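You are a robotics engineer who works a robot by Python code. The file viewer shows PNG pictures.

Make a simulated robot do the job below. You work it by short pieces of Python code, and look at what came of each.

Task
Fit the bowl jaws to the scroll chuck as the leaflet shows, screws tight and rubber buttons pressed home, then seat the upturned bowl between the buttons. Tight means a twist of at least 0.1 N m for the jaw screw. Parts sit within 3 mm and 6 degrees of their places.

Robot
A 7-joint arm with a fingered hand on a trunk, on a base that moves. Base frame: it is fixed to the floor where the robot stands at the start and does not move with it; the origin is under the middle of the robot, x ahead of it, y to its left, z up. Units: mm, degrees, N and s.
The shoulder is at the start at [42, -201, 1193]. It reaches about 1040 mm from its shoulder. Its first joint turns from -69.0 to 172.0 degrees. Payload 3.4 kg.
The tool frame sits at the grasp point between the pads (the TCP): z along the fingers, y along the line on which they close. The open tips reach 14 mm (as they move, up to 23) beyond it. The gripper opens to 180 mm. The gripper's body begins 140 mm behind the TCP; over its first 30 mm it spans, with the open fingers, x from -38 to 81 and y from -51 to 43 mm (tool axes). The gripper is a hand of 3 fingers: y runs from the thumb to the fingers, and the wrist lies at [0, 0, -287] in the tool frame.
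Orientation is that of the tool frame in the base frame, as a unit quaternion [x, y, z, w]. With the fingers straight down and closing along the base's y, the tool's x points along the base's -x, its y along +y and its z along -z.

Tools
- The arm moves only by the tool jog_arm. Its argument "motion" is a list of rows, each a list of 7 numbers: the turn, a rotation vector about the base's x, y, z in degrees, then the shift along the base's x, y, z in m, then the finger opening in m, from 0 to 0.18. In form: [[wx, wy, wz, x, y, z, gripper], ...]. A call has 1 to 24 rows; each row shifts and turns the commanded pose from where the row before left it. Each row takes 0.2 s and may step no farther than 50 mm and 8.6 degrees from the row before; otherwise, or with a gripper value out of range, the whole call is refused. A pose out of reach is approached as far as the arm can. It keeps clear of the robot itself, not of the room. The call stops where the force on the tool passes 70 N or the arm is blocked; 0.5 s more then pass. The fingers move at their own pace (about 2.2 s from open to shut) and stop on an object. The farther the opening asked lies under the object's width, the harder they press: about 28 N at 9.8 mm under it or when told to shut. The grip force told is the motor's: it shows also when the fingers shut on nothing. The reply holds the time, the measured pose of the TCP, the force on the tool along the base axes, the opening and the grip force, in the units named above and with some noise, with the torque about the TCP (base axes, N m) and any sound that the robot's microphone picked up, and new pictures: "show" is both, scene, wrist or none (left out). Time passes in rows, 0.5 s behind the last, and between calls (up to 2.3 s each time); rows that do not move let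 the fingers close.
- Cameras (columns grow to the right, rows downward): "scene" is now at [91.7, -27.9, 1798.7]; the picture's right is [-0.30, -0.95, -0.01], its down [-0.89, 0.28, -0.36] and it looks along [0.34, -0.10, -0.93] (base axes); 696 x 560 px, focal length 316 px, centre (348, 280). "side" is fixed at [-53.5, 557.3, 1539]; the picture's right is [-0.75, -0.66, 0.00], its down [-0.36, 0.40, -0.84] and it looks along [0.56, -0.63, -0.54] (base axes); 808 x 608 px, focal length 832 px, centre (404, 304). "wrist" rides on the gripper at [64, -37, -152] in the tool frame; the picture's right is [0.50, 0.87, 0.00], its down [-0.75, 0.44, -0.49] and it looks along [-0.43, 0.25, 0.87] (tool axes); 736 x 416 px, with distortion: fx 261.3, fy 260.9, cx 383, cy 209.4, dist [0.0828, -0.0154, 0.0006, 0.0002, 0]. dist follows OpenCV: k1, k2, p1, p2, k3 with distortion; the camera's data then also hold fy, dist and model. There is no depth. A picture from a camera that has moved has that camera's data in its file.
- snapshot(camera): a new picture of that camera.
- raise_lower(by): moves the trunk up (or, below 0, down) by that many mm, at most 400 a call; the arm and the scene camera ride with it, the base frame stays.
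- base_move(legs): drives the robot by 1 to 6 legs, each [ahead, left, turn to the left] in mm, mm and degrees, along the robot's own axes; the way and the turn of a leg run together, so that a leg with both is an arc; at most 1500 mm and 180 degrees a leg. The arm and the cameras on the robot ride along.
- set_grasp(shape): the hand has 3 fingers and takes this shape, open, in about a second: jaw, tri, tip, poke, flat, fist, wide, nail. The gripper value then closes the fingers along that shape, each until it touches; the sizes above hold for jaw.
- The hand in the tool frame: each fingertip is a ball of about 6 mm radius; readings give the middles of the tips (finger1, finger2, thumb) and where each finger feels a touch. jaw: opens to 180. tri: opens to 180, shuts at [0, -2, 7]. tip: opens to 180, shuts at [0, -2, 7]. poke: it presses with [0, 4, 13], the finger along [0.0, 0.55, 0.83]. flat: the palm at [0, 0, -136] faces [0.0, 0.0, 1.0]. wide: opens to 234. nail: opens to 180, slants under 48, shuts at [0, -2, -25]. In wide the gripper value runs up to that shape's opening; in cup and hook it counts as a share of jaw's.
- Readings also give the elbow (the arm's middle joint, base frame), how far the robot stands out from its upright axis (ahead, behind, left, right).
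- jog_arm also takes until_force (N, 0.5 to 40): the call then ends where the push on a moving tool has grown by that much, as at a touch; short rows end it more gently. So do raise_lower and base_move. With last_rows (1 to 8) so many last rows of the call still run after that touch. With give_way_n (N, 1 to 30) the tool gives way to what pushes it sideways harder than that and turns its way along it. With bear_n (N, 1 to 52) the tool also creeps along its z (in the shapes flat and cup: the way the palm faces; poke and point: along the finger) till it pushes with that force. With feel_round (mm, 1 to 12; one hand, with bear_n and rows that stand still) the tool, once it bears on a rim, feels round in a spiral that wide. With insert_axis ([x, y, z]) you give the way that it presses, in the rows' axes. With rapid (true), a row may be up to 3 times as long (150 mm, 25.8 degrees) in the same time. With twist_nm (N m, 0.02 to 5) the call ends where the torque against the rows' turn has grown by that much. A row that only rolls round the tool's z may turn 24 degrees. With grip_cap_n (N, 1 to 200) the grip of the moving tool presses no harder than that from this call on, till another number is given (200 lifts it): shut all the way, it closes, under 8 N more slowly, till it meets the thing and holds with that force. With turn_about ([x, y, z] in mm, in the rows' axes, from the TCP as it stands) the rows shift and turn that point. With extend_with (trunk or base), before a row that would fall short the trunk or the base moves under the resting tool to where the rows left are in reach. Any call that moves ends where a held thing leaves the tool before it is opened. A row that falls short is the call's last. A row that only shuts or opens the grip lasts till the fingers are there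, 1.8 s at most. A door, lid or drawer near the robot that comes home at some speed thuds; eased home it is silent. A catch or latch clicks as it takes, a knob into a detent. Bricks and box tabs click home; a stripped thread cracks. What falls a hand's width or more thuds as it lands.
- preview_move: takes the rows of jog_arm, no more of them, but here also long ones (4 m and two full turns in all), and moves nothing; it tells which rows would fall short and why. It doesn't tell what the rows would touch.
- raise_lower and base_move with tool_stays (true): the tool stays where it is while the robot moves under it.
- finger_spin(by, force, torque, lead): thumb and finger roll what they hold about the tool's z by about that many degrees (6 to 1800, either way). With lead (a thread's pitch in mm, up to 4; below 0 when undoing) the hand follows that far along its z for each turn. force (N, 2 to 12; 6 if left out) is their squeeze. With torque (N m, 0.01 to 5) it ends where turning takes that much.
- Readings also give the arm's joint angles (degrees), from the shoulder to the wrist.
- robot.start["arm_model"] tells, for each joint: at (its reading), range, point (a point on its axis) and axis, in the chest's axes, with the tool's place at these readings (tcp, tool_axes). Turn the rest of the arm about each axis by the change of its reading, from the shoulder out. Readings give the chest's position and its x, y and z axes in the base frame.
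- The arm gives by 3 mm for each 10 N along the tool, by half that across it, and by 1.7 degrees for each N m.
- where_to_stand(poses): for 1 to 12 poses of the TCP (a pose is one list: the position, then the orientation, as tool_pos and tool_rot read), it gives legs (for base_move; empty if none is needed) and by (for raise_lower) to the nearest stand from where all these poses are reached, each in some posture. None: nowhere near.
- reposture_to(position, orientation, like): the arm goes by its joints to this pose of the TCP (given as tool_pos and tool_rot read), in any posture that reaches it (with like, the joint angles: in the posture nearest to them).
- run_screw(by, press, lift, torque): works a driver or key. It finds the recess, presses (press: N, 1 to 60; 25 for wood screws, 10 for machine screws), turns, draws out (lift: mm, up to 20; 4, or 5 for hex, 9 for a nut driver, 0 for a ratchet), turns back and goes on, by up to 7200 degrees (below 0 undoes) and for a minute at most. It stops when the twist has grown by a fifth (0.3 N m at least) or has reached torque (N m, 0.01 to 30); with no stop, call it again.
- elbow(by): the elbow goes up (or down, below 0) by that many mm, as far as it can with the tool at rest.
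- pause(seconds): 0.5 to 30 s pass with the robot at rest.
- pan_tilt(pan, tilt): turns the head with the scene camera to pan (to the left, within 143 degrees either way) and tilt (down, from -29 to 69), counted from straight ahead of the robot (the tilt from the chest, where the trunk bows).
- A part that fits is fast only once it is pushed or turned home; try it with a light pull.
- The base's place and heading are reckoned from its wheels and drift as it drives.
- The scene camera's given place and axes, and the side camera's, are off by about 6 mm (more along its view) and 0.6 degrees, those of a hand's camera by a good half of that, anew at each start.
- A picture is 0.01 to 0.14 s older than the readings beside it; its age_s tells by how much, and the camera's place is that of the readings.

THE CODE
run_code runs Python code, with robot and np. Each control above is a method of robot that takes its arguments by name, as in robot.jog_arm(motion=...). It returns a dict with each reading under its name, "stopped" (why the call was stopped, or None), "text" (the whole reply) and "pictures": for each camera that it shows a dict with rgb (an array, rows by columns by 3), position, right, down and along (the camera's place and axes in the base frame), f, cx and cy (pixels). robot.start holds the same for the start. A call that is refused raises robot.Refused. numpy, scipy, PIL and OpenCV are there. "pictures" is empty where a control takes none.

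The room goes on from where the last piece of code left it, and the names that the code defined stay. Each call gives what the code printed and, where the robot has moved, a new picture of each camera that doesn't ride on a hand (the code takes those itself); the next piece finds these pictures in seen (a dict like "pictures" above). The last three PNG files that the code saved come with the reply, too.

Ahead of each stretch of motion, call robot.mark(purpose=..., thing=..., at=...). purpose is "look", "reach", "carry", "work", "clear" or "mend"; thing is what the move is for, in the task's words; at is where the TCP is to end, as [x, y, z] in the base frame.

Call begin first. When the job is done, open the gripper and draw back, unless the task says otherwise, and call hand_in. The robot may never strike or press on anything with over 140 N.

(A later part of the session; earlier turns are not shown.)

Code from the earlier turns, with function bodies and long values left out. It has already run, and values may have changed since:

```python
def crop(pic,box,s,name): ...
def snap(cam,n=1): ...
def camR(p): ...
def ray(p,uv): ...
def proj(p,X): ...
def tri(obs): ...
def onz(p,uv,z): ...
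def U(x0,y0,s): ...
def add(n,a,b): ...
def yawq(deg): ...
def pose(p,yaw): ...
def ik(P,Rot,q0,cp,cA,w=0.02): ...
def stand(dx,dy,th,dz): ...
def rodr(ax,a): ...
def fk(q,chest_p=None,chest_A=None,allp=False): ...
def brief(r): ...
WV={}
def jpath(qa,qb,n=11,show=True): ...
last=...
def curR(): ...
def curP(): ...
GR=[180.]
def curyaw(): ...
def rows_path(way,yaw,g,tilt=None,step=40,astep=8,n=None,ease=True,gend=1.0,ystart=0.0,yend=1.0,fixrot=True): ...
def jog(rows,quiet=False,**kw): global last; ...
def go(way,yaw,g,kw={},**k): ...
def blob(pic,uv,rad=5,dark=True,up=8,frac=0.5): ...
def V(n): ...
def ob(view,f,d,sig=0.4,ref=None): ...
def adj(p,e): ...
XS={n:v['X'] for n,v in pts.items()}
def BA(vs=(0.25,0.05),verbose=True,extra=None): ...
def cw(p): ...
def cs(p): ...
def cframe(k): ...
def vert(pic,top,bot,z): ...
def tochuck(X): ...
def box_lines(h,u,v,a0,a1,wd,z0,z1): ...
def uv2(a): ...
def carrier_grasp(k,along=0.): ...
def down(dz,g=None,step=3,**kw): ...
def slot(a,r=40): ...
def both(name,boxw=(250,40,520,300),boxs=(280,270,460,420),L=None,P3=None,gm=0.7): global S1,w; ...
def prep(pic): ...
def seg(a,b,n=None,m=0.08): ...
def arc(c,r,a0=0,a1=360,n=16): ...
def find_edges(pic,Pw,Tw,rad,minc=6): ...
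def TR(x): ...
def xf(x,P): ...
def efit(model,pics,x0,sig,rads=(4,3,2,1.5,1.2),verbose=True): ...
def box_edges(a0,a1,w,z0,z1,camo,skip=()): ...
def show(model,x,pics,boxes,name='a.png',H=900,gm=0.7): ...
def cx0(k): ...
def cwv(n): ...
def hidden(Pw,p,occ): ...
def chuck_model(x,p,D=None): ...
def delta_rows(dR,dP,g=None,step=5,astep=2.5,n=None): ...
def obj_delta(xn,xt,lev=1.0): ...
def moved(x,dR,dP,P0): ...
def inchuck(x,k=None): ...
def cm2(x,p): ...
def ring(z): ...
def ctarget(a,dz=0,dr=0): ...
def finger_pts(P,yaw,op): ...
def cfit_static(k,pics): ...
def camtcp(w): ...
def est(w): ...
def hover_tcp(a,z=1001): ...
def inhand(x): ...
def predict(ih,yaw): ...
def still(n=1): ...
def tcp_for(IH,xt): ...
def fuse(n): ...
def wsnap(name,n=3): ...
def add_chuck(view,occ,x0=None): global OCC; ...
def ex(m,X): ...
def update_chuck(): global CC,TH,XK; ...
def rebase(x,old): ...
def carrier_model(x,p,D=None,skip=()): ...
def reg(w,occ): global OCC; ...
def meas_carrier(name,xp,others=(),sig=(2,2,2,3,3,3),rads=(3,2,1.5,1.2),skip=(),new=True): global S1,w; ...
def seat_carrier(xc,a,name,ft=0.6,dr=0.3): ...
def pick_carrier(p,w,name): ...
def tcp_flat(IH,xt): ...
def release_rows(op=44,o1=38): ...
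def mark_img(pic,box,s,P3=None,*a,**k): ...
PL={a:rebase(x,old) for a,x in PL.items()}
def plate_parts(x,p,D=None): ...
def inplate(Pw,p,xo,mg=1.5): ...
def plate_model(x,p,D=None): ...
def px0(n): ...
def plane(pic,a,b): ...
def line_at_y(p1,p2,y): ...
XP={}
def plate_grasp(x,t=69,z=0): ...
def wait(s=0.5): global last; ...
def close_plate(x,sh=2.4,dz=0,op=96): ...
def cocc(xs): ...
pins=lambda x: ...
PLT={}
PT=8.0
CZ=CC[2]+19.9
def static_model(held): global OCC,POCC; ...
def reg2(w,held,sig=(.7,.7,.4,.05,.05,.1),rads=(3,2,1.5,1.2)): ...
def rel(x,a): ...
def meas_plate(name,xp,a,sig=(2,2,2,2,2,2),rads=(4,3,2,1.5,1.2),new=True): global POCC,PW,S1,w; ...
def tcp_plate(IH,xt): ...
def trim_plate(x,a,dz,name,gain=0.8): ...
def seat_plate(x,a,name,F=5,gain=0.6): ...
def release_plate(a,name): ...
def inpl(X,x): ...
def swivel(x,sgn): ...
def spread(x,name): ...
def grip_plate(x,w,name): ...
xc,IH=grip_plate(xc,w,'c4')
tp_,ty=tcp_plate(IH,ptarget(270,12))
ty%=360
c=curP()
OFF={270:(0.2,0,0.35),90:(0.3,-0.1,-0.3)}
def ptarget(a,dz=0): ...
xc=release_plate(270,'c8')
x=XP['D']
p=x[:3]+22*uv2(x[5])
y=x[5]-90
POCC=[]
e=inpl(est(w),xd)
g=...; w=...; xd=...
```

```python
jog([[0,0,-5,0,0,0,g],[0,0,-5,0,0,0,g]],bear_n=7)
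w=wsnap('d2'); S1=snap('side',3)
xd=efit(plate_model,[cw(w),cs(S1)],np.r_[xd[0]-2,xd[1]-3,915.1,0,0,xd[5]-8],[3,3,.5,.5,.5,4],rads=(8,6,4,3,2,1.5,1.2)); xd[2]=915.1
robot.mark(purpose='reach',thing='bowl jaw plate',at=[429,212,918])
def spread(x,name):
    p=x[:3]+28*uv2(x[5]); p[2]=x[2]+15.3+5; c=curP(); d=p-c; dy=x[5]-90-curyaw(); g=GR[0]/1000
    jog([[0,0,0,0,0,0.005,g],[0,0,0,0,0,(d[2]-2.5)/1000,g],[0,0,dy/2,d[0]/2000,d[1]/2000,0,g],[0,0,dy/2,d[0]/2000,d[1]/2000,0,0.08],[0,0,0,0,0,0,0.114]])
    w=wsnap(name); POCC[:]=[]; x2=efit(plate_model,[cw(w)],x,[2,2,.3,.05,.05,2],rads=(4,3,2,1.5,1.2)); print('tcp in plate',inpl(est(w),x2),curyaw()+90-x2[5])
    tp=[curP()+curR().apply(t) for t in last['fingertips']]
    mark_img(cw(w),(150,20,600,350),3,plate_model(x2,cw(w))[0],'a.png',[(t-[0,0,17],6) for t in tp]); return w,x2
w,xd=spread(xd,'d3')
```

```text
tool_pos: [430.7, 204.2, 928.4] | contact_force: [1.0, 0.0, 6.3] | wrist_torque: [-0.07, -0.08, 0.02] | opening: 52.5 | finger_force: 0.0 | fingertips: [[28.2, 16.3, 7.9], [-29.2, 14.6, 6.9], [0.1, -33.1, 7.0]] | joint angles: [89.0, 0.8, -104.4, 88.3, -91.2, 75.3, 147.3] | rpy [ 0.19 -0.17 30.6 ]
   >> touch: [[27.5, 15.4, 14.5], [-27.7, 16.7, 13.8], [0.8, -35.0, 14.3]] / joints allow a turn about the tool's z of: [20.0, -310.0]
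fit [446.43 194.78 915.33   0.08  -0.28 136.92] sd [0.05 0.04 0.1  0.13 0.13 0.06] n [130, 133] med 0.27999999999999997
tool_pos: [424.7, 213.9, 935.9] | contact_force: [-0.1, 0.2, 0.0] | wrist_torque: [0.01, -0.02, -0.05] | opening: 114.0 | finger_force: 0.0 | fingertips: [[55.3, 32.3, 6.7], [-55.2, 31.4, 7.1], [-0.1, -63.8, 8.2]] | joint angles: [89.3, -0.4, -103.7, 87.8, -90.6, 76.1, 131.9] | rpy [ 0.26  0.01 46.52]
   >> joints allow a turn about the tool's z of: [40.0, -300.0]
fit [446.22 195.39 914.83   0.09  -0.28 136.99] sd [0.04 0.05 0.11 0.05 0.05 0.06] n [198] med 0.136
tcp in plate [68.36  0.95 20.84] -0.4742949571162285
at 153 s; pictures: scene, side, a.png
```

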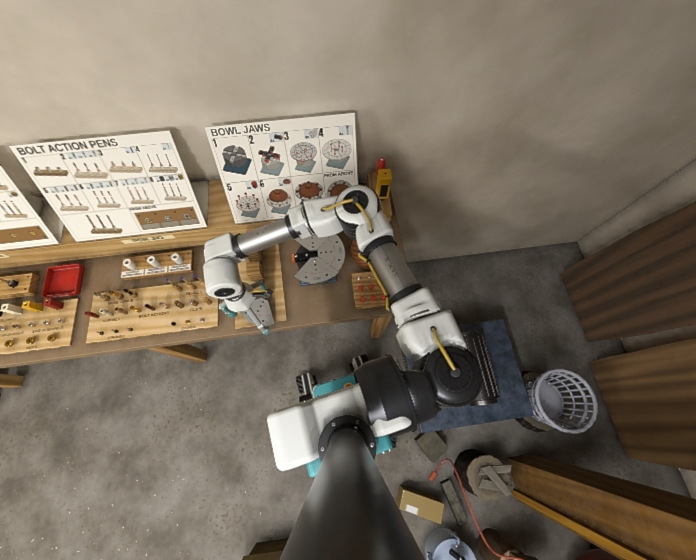

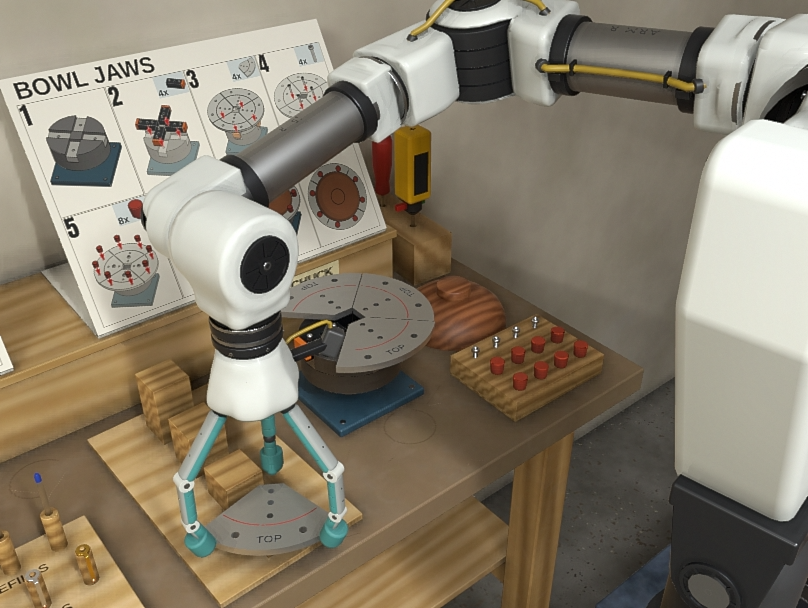

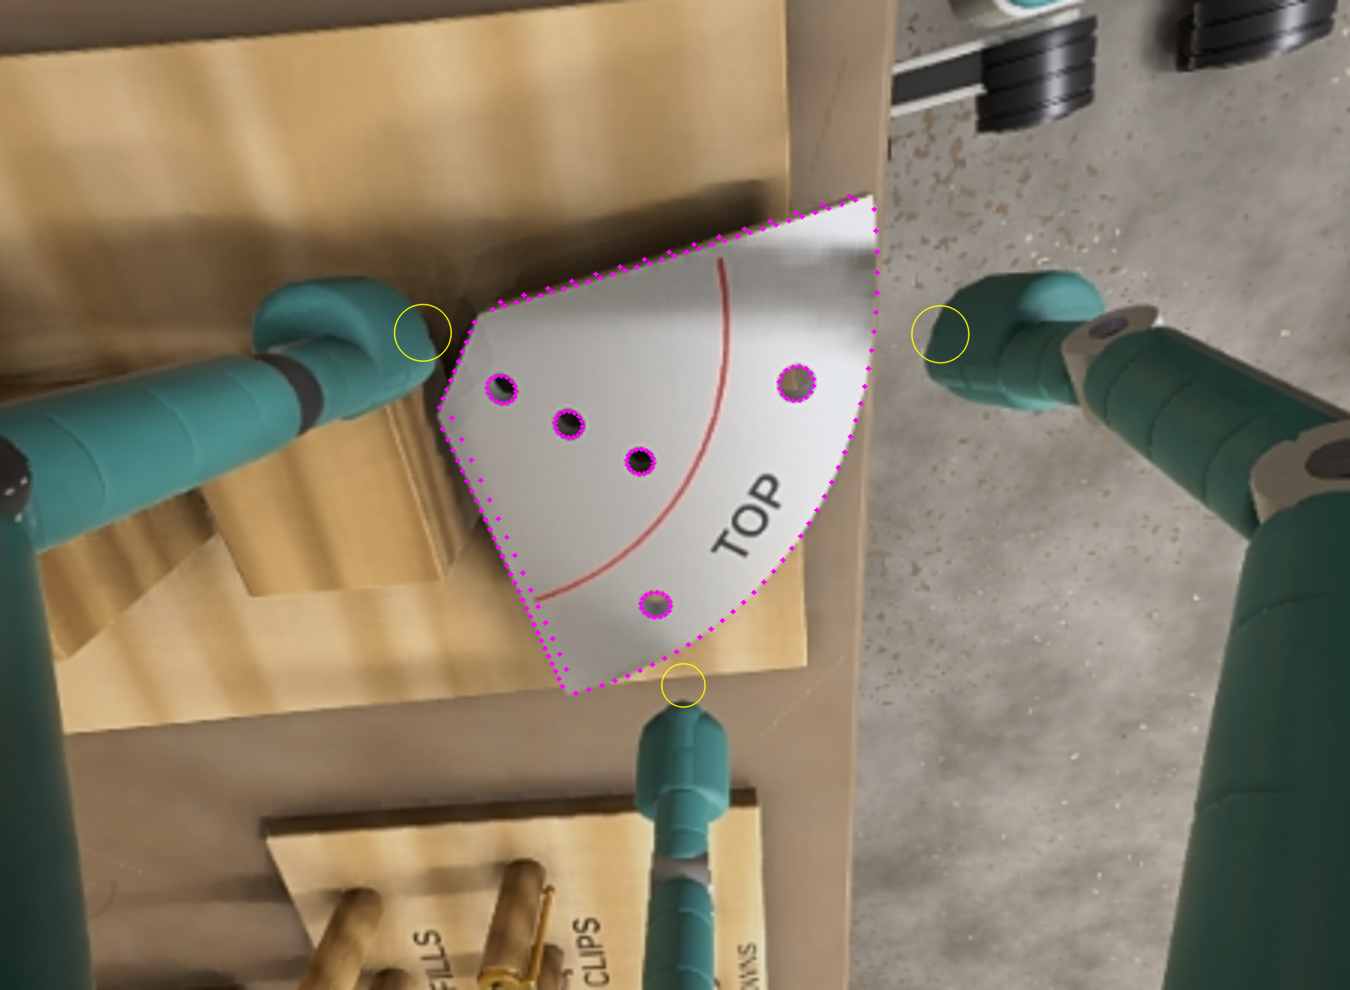

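```python
x=xd.copy(); x[:3]+=0.9*uv2(x[5]+90); x[5]-=0.6
xd,IH=grip_plate(x,w,'d4')
```

```text
tool_pos: [426.6, 214.1, 915.7] | contact_force: [0.3, -0.7, -1.3] | wrist_torque: [0.03, 0.0, 0.02] | opening: 114.0 | finger_force: 0.2 | fingertips: [[55.3, 32.3, 6.7], [-55.2, 31.4, 7.1], [-0.1, -63.8, 8.2]] | joint angles: [87.8, -0.7, -104.8, 86.7, -91.8, 75.0, 131.5] | rpy [ 0.26  0.01 46.52]
   >> joints allow a turn about the tool's z of: [40.0, -300.0]
fit [446.29 195.21 913.67   0.09  -0.26 137.02] sd [0.04 0.04 0.1  0.05 0.05 0.05] n [198] med 0.148
tcp in plate [67.3  -0.35  2.29]
tool_pos: [426.7, 213.8, 915.6] | contact_force: [0.3, 0.6, 0.9] | wrist_torque: [0.02, 0.0, 0.02] | opening: 98.5 | finger_force: 14.5 | fingertips: [[47.4, 25.0, 6.5], [-47.4, 25.4, 6.9], [-0.6, -58.7, 7.7]] | joint angles: [87.8, -0.7, -104.8, 86.8, -91.8, 74.9, 131.5] | rpy [ 0.26  0.01 46.52]
   >> mean force: [0.15, -0.19, -0.28] / touch: [[45.4, 20.8, 7.2], [-44.4, 21.9, 6.9], [-0.2, -54.8, 6.8]] / joints allow a turn about the tool's z of: [40.0, -300.0]
fit [449.44 194.32 915.69   1.49  -0.2  133.08] sd [0.07 0.04 0.1  0.1  0.16 0.06] n [186, 154] med 0.44400000000000006
[ -1.51 -29.9   -0.22]
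at 157 s; pictures: scene, side
```

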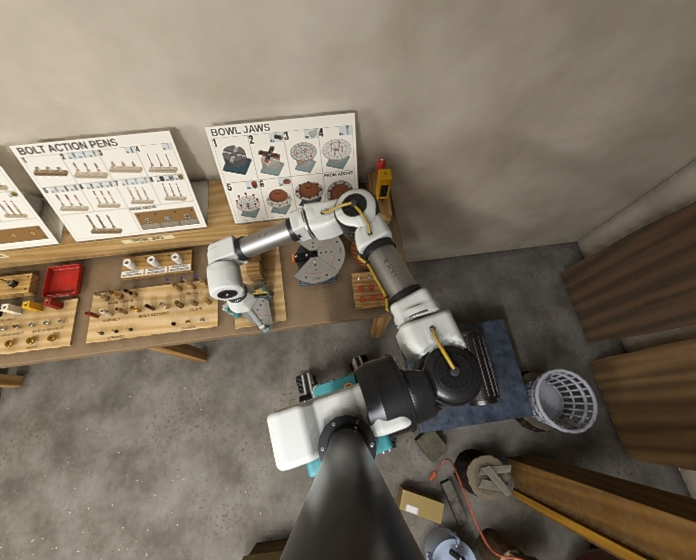

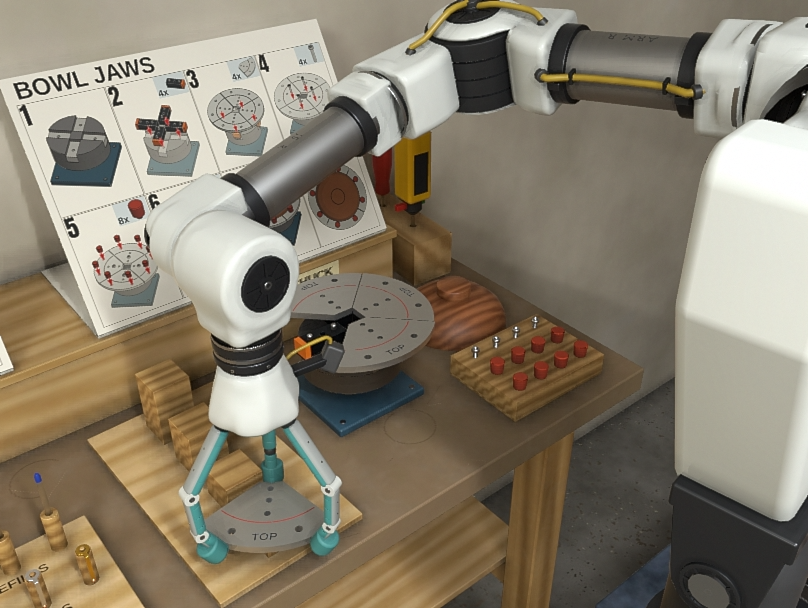

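```python
import inspect
print(curP(),curyaw(),IH)
```

```text
[426.7 213.8 915.6] 46.5175516365537 (array([ -1.51, -29.9 ,  -0.22]), Rotation.from_matrix(array([[-0.06,  1.  , -0.03],
                            [ 1.  ,  0.06, -0.  ],
                            [ 0.  , -0.03, -1.  ]])))
at 157 s; pictures: none, as the robot has not moved
```

```python
tp_,ty=tcp_plate(IH,ptarget(90,12)); print(tp_,ty)
P0=curP()
robot.mark(purpose='carry',thing='bowl jaw plate',at=[float(v) for v in tp_])
way=[P0+[0,0,45],[P0[0]+15,P0[1]-25,1005],[P0[0]+45,P0[1]-65,1026],[tp_[0]-8,tp_[1]+12,1026],tp_]
rows=rows_path(way,ty,92,step=22,astep=6,ystart=0.2,yend=0.9)+still(2)
print(len(rows)); print(robot.preview_move(motion=rows[:24])['text'][:300])
jog(rows)
xd=meas_plate('pD1',predict(IH,80),90,rads=(6,4,3,2,1.5,1.2))
```

```text
[ 549.3    49.01 1004.98] -6.234429256064244
17
every row is in reach
fingertips at the last pose, as now bent (base frame): [[504.0, 78.0, 999.0], [598.0, 69.0, 999.0], [542.0, -10.0, 999.0]]
tool_pos: [547.7, 48.4, 1006.9] | contact_force: [0.2, 1.6, -1.2] | wrist_torque: [0.08, -0.01, 0.02] | opening: 96.8 | finger_force: 13.4 | fingertips: [[44.9, 24.2, 7.9], [-45.0, 24.9, 6.3], [-0.6, -58.7, 7.7]] | joint angles: [95.5, 22.2, -101.1, 88.8, -85.3, 80.9, 161.9] | rpy [ 0.11  0.12 -6.07]
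   >> mean force: [0.38, 0.03, -1.85] / touch: [[44.3, 20.6, 7.2], [-44.2, 21.3, 7.2], [0.1, -55.9, 6.4]] / joints allow a turn about the tool's z of: [10.0, -330.0]
view shift [ 1.21 -0.29 -0.2   0.15  0.12  0.02] 
plate (r,t,z,roll,pitch,yaw) [-0.99 -0.55 11.7   0.61  0.4   0.18] wrist [-0.95 -0.61  0.18] side [-1.18 -0.38  0.28]
at 160 s; pictures: scene, side, a.png
```

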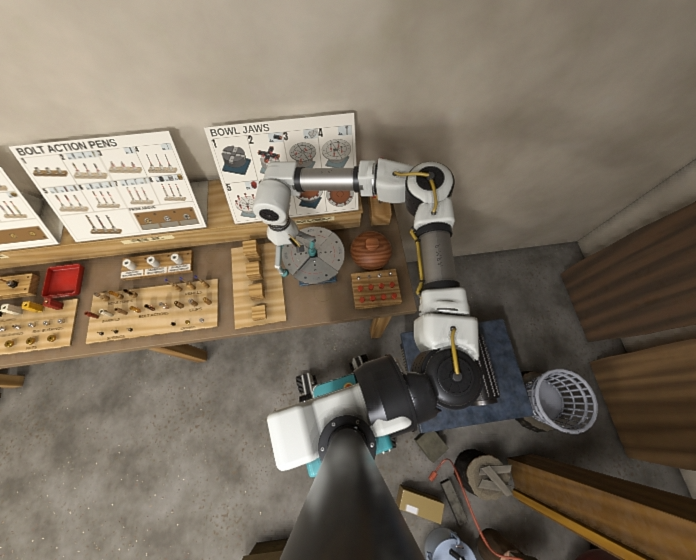

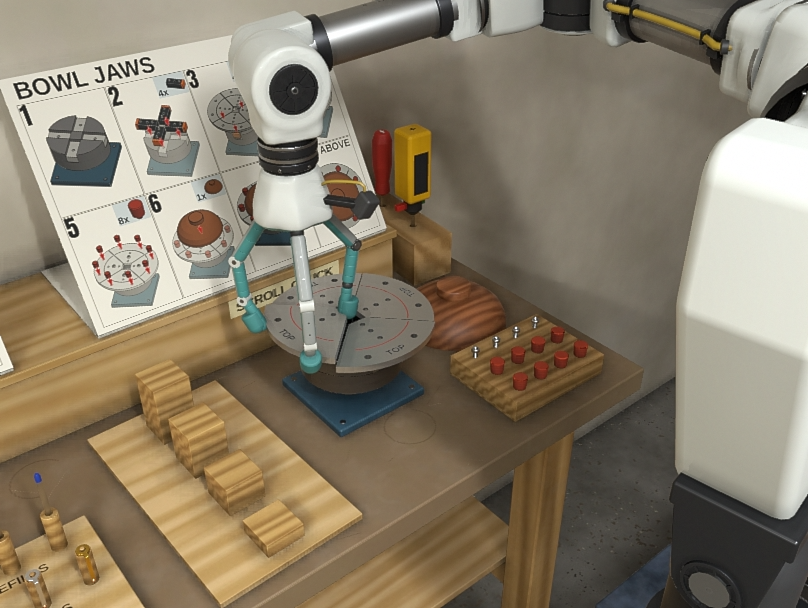

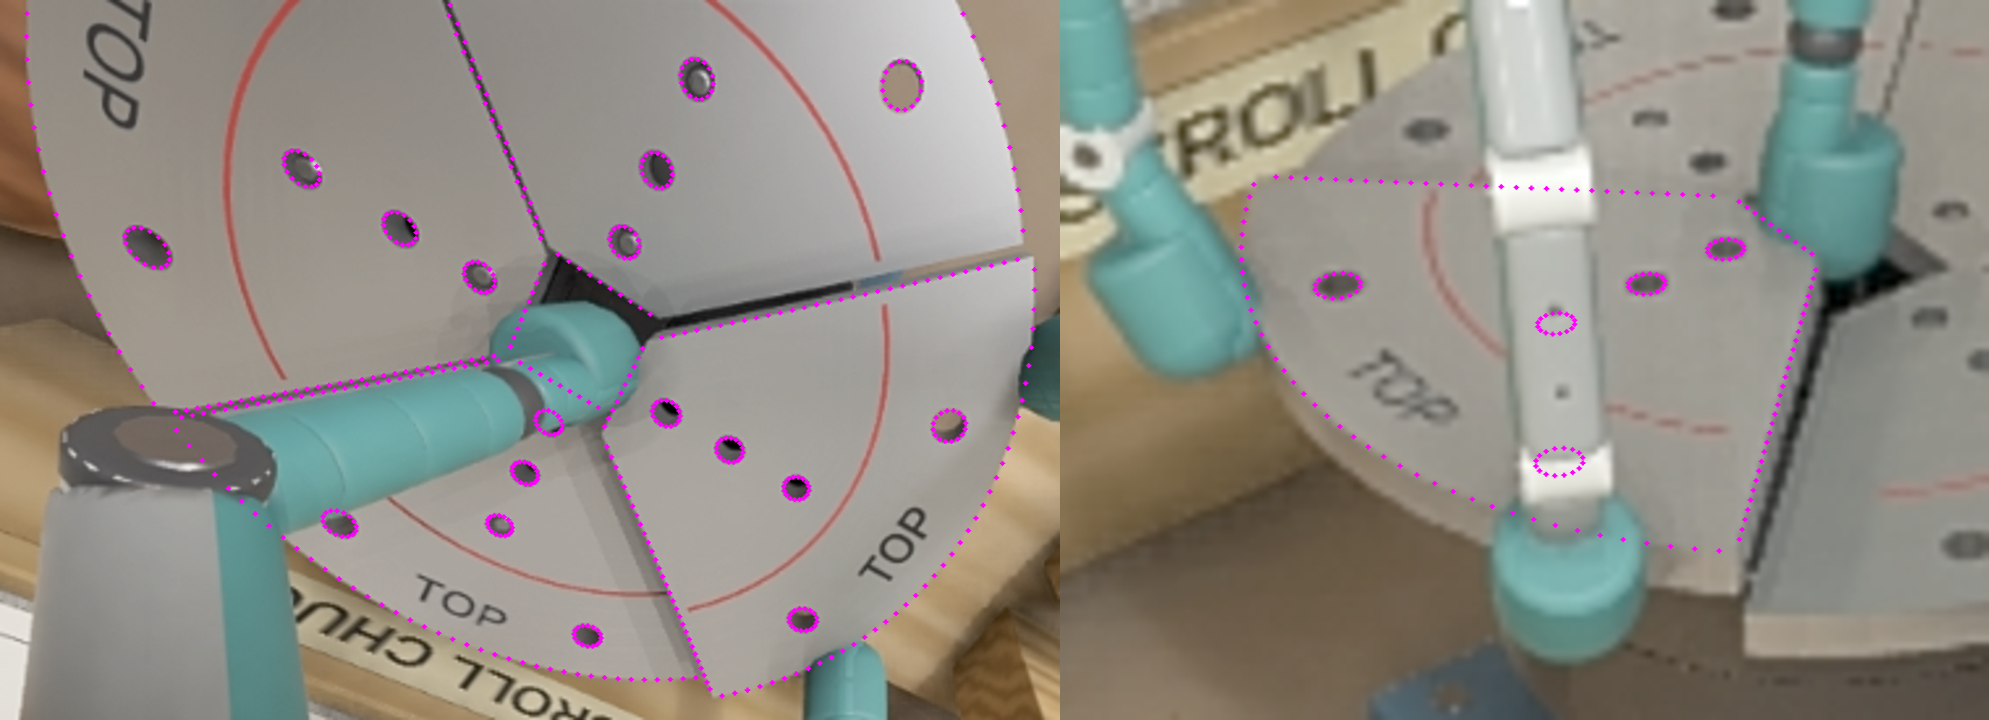

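```python
xd=trim_plate(xd,90,9.0,'pD2',gain=.6)
```

```text
tool_pos: [549.3, 48.9, 1004.1] | contact_force: [-0.1, 0.3, -2.0] | wrist_torque: [0.03, 0.0, 0.0] | opening: 96.8 | finger_force: 13.7 | fingertips: [[44.9, 24.2, 7.9], [-45.0, 24.9, 6.3], [-0.6, -58.7, 7.7]] | joint angles: [95.3, 22.1, -101.6, 88.9, -85.8, 80.3, 162.2] | rpy [ 0.14 -0.45 -6.07]
   >> touch: [[44.6, 21.2, 6.8], [-44.9, 20.7, 6.8], [0.3, -55.8, 7.4]] / joints allow a turn about the tool's z of: [10.0, -330.0]
view shift [ 0.87 -0.52  0.32 -0.01  0.21  0.07] 
plate (r,t,z,roll,pitch,yaw) [-0.7  -1.23  8.77  0.16  0.37  0.16] wrist [-0.66 -1.28  0.17] side [-0.92 -1.05  0.27]
at 161 s; pictures: scene, side, a.png
```

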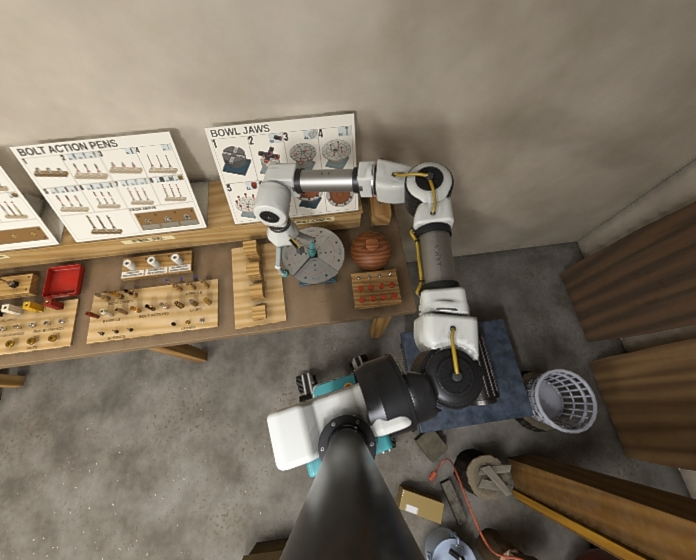

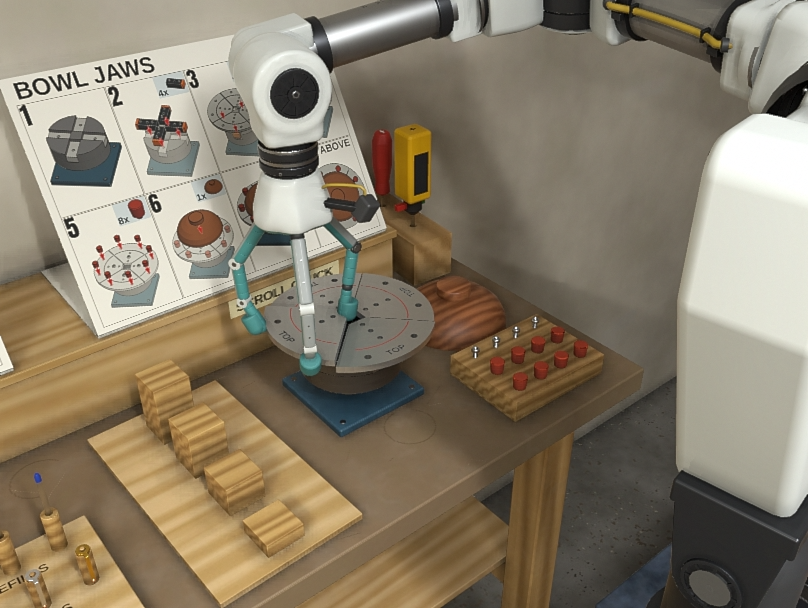

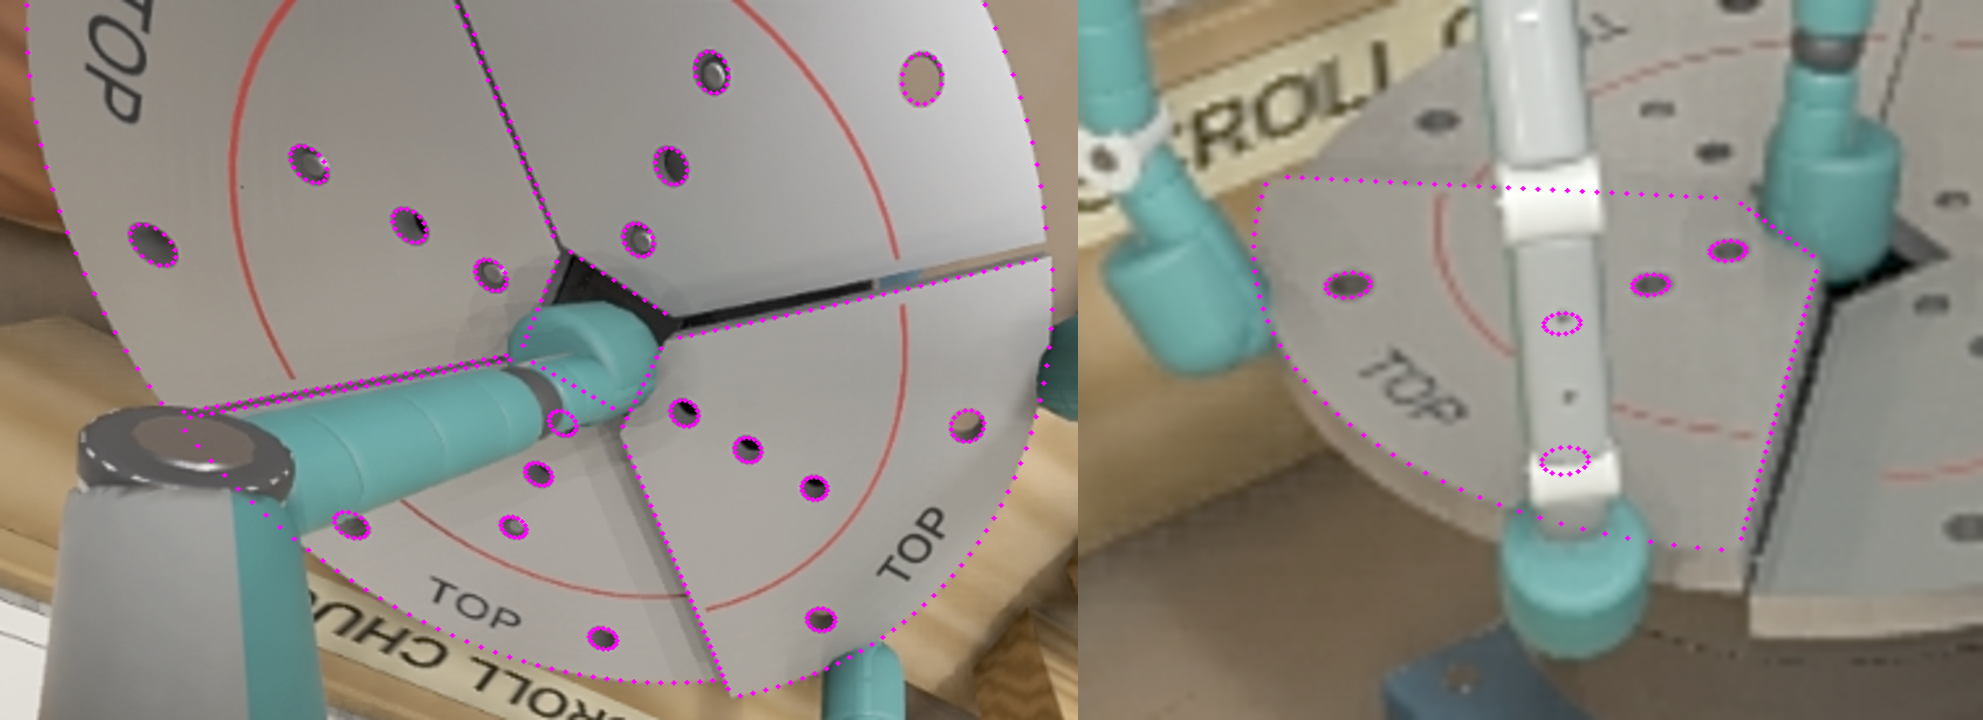

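```python
xd=seat_plate(xd,90,'pD3',gain=.7)
```

```text
tool_pos: [547.6, 50.3, 996.1] | contact_force: [0.4, -0.9, 2.9] | wrist_torque: [0.01, 0.0, -0.02] | opening: 96.8 | finger_force: 13.2 | fingertips: [[44.9, 24.2, 7.9], [-44.7, 23.3, 7.1], [-0.6, -58.7, 7.7]] | joint angles: [94.5, 22.0, -101.9, 88.9, -86.4, 79.6, 162.9] | rpy [ 0.02 -0.34 -6.65]
   >> touch: [[42.7, 21.6, 7.3], [-43.3, 21.2, 7.3], [-0.1, -56.5, 6.5]] / joints allow a turn about the tool's z of: [10.0, -330.0]
view shift [ 0.86 -1.07 -0.56  0.03  0.12  0.22] 
plate (r,t,z,roll,pitch,yaw) [-0.63  0.14  0.51  0.29  0.21 -0.34] wrist [-0.6   0.1  -0.34] side [-0.74  0.06 -0.33]
at 163 s; pictures: scene, side
```

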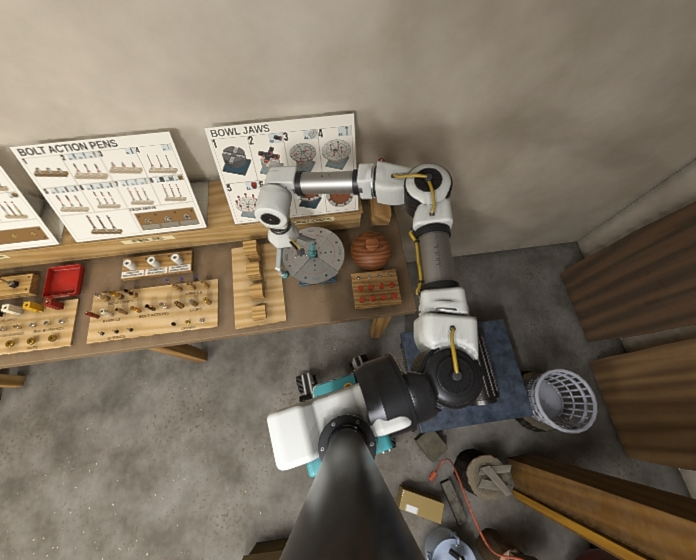

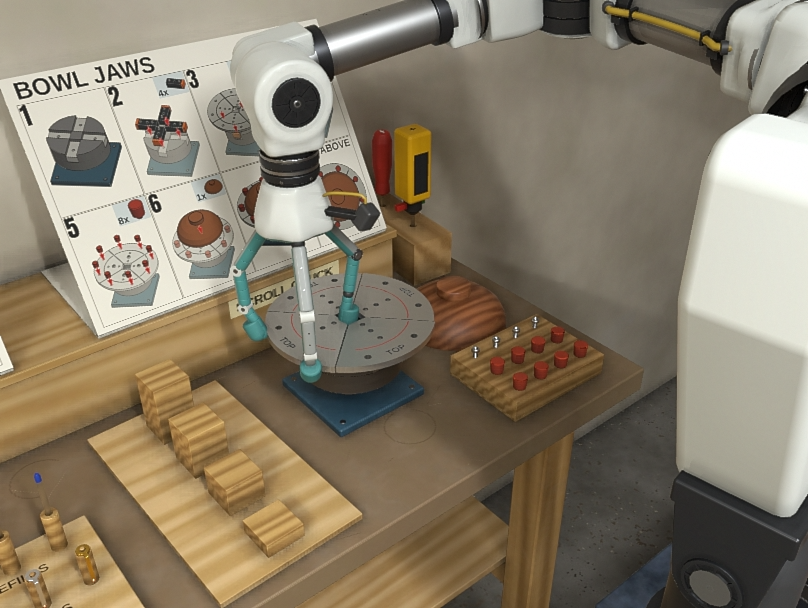

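```python
PLT[90]=release_plate(90,'pD4'); print(inchuck(PLT[90],90) if 'inchuck' in globals() else '')
S1=snap('side',6)
mark_img(S1,(340,100,480,300),6,None,'b.png',gamma=0.8);
```

```text
tool_pos: [547.8, 47.5, 1023.2] | contact_force: [0.2, 1.1, 0.0] | wrist_torque: [0.0, 0.01, 0.03] | opening: 116.7 | finger_force: 0.0 | fingertips: [[55.7, 31.5, 7.0], [-57.0, 32.0, 7.2], [0.4, -64.9, 7.2]] | joint angles: [96.5, 22.5, -100.6, 89.3, -84.7, 81.7, 162.7] | rpy [ 0.02 -0.34 -6.65]
   >> joints allow a turn about the tool's z of: [10.0, -330.0]
view shift [ 1.16  0.05 -0.58  0.1   0.31  0.11] 
plate (r,t,z,roll,pitch,yaw) [-0.72  0.07  0.55  0.48  0.03 -0.19] wrist [-0.67 -0.04 -0.16] side [-0.91 -0.1  -0.24]
Traceback (most recent call last):
  File "code79", line 1, in <module>
    PLT[90]=release_plate(90,'pD4'); print(inchuck(PLT[90],90) if 'inchuck' in globals() else '')
                                           ~~~~~~~^^^^^^^^^^^^
  File "code26", line 13, in inchuck
    k=XK if k is None else k; a=90*round((x[5]-k[5])/90); d=R.from_euler('z',-(k[5]+a),degrees=True).apply(x[:3]-k[:3]); return np.r_[d,x[3],x[4],x[5]-k[5]-a]
                                               ~^^^
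TypeError: 'int' object is not subscriptable
at 166 s; pictures: scene, side, a.png
```

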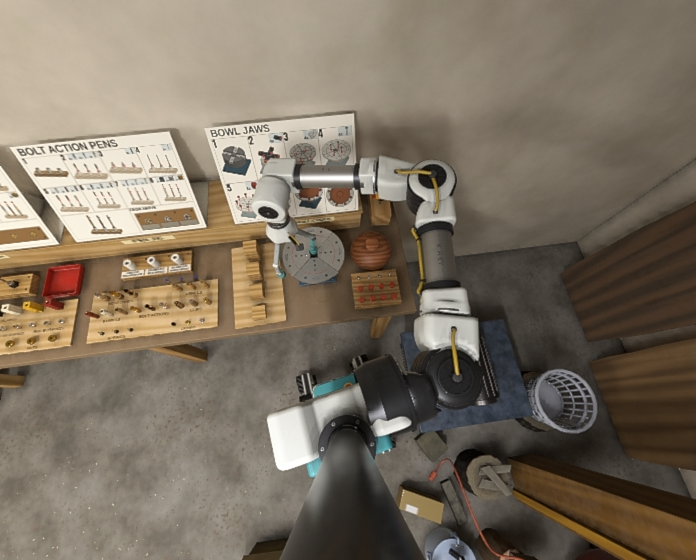

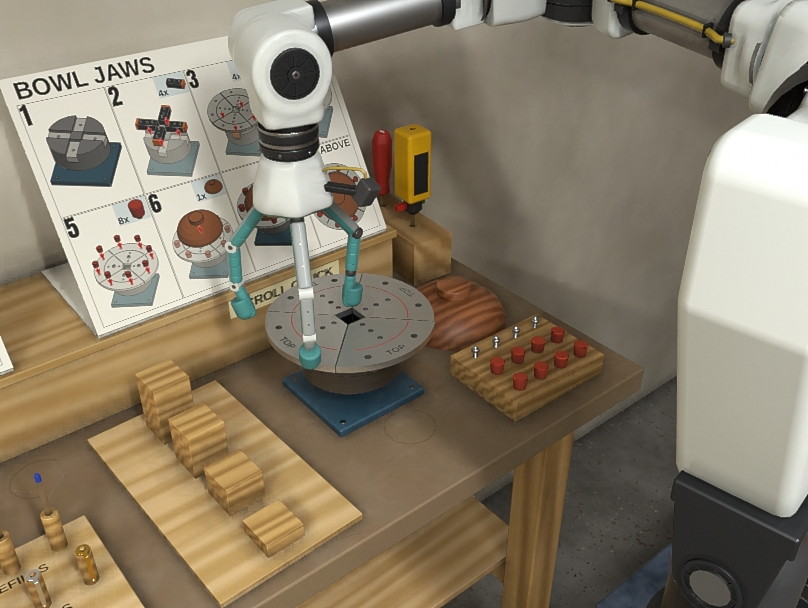

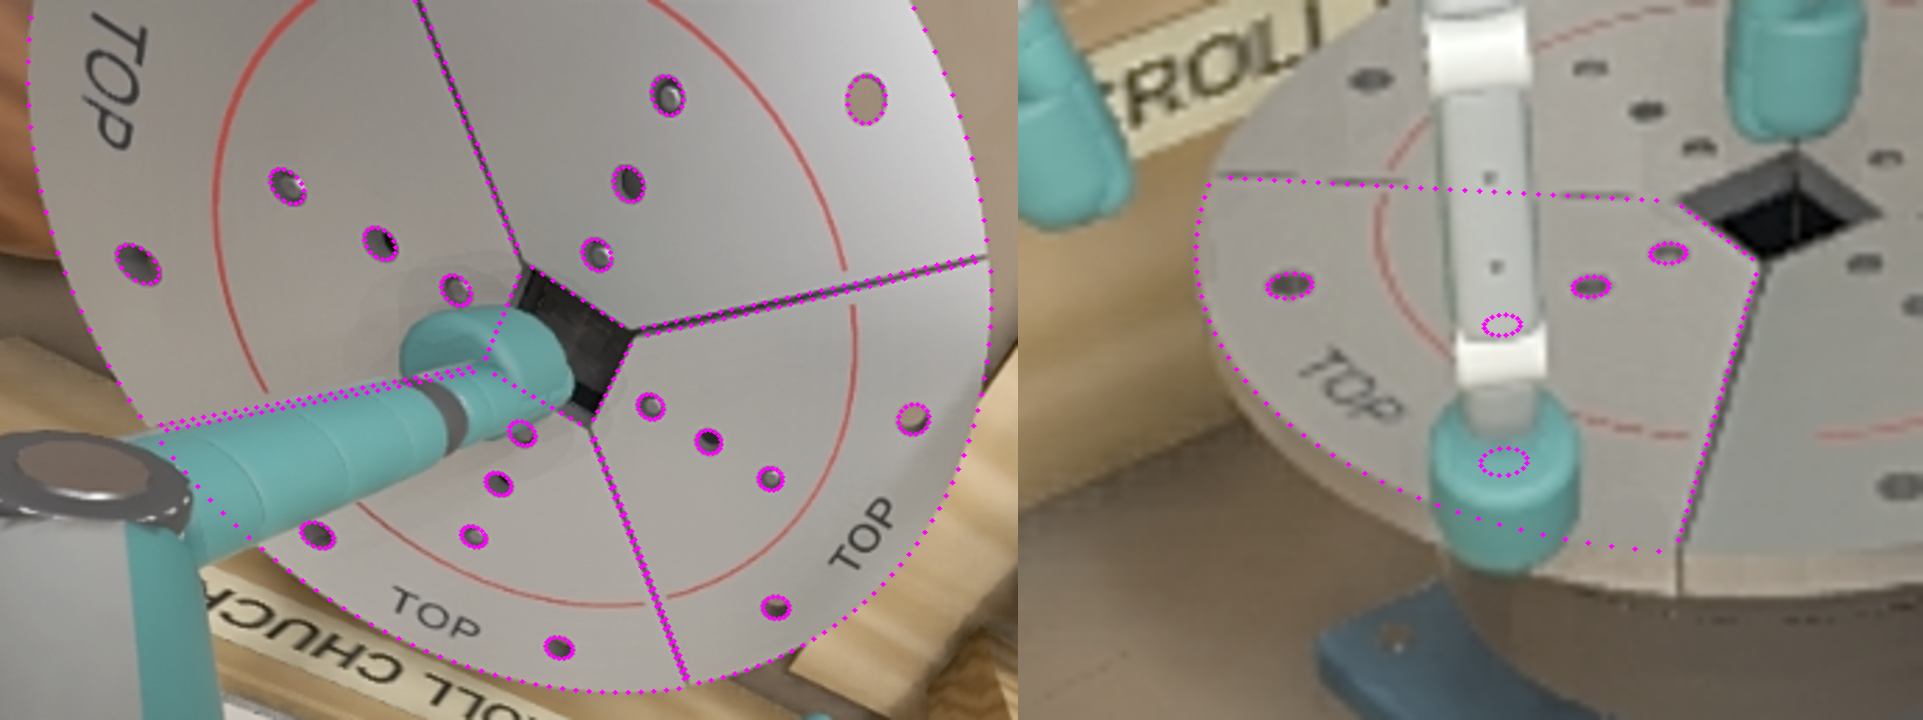

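```python
for a in (0,90,180,270): print(a,inchuck(PLT[a]))
S1=snap('side',8); SC=snap('scene',8)
mark_img(S1,(355,110,470,290),6,None,'b.png',gamma=0.75)
mark_img(S1,(440,300,620,430),7,None,'c.png',gamma=0.8)
print({k:np.round(v,1) for k,v in XS.items() if k.startswith(('ed','s','u','b','m','r'))})
print(list(WV.keys()))
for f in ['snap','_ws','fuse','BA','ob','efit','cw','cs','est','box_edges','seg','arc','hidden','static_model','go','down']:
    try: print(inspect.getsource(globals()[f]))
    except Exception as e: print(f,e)
```

```text
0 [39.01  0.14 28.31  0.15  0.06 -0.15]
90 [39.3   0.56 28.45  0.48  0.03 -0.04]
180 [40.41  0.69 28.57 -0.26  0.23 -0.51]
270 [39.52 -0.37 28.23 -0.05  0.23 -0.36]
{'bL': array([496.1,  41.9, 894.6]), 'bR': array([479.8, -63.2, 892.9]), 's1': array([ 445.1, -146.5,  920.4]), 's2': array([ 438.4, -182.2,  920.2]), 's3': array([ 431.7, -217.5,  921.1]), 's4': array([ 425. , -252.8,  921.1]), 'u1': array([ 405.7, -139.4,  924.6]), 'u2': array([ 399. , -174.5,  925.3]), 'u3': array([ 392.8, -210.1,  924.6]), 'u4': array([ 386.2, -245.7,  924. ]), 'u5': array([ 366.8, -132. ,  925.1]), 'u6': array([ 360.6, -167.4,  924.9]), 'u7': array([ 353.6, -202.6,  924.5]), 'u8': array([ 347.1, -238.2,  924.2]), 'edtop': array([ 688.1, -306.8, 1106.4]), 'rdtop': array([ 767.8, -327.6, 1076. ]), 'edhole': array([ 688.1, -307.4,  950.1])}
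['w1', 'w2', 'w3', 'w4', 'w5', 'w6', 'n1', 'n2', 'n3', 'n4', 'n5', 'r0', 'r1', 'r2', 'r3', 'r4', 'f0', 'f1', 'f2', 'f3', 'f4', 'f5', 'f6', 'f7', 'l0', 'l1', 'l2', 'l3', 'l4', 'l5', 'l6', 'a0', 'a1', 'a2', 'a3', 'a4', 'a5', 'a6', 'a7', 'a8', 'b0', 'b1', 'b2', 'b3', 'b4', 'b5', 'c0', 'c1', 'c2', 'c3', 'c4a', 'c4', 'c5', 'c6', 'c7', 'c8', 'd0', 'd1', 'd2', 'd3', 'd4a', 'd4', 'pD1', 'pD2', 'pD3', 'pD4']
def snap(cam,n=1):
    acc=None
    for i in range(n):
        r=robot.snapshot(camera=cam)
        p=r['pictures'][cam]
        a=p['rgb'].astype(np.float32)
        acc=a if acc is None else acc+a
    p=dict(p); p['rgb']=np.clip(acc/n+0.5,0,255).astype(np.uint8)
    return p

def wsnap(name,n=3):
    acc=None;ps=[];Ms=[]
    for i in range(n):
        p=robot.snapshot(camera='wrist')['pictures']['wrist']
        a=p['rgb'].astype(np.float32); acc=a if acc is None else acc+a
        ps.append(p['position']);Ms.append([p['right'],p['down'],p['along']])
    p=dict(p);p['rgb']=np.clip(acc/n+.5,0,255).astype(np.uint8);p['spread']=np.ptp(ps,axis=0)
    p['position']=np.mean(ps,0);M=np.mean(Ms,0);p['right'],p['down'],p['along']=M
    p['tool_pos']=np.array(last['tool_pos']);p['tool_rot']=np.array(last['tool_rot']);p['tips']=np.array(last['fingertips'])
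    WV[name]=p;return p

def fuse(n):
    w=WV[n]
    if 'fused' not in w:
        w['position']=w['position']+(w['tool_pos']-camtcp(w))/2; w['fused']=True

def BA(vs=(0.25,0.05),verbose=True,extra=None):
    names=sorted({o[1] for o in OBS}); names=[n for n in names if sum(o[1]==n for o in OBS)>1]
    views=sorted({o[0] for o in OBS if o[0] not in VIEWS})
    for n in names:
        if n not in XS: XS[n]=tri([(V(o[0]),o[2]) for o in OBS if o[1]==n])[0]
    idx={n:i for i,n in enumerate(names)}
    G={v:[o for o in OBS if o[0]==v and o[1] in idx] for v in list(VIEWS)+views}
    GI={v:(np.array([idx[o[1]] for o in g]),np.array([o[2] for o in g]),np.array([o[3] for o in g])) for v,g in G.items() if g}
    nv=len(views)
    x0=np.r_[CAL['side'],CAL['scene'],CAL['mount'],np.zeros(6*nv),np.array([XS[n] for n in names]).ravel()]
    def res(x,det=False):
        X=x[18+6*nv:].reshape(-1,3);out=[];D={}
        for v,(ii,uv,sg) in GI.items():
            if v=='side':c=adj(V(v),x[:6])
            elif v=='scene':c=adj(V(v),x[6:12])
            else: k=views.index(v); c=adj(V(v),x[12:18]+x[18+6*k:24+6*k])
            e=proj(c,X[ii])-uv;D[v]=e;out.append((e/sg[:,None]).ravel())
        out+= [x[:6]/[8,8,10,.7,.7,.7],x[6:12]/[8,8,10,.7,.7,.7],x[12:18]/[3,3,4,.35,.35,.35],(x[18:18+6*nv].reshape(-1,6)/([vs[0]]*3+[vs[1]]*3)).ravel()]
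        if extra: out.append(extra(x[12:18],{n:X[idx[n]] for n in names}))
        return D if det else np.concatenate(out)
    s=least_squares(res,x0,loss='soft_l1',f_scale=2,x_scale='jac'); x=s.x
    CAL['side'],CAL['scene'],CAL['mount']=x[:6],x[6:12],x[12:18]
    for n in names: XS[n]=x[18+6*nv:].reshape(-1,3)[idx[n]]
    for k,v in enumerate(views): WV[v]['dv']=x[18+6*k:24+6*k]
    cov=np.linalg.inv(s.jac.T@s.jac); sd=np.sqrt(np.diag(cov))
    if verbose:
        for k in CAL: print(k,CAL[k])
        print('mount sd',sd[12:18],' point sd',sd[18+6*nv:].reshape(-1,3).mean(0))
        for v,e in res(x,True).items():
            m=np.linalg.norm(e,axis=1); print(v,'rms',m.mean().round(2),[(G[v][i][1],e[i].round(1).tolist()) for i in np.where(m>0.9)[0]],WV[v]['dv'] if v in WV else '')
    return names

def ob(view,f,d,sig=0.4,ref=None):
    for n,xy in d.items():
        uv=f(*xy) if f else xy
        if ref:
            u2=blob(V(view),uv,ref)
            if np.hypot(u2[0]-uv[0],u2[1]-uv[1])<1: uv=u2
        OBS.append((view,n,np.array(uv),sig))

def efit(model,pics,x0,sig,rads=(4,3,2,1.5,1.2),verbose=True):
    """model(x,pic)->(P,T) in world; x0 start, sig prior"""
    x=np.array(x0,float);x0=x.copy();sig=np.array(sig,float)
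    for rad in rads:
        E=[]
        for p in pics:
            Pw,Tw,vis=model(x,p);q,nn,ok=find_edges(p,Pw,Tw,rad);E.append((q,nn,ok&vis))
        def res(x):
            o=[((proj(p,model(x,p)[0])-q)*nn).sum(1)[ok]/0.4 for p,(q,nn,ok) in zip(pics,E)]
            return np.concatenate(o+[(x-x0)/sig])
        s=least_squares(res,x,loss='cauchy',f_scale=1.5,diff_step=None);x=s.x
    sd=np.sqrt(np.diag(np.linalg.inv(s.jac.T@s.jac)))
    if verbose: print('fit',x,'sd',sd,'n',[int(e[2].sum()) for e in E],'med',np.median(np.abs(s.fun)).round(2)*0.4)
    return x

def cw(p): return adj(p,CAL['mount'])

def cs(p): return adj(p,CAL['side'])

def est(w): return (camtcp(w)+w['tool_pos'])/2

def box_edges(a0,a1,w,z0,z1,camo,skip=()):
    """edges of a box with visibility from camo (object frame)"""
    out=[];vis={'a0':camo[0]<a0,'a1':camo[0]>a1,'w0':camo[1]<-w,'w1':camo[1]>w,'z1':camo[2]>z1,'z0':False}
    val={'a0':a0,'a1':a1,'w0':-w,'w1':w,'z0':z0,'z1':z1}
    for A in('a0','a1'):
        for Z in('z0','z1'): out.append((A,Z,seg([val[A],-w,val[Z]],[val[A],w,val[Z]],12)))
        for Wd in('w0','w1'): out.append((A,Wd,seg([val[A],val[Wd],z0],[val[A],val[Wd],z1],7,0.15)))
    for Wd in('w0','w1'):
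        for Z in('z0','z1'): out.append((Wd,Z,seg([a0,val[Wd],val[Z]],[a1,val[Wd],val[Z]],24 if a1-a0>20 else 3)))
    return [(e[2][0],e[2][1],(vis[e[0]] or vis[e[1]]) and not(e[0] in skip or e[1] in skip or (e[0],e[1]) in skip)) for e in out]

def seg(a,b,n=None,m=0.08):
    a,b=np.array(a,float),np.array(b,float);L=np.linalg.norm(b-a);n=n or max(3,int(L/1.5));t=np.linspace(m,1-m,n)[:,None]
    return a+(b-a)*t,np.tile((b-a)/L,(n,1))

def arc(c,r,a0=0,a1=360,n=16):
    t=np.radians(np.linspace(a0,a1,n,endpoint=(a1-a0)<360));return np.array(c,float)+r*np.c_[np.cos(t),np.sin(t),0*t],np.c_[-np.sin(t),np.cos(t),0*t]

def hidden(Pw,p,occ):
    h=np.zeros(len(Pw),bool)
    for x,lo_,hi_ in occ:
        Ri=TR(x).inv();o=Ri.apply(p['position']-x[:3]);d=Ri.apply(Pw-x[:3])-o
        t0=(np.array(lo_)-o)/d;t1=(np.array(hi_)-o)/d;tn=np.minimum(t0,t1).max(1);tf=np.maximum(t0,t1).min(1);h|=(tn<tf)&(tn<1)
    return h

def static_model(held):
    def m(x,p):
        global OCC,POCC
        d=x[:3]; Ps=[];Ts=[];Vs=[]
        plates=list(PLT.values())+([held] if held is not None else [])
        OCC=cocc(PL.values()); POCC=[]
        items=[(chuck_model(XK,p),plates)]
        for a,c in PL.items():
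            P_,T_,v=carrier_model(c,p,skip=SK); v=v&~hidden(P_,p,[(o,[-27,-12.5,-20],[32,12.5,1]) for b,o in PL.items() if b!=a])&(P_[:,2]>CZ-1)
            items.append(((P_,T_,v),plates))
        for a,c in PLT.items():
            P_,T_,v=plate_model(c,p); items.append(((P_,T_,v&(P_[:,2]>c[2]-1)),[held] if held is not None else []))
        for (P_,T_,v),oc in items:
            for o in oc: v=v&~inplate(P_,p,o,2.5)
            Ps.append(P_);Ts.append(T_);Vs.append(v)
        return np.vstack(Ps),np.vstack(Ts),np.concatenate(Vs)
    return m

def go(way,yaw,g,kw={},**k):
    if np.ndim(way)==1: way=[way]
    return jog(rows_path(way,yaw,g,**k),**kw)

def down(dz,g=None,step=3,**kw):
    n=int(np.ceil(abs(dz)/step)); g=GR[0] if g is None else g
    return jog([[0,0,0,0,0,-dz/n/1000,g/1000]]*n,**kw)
at 166 s; pictures: b.png, c.png
```

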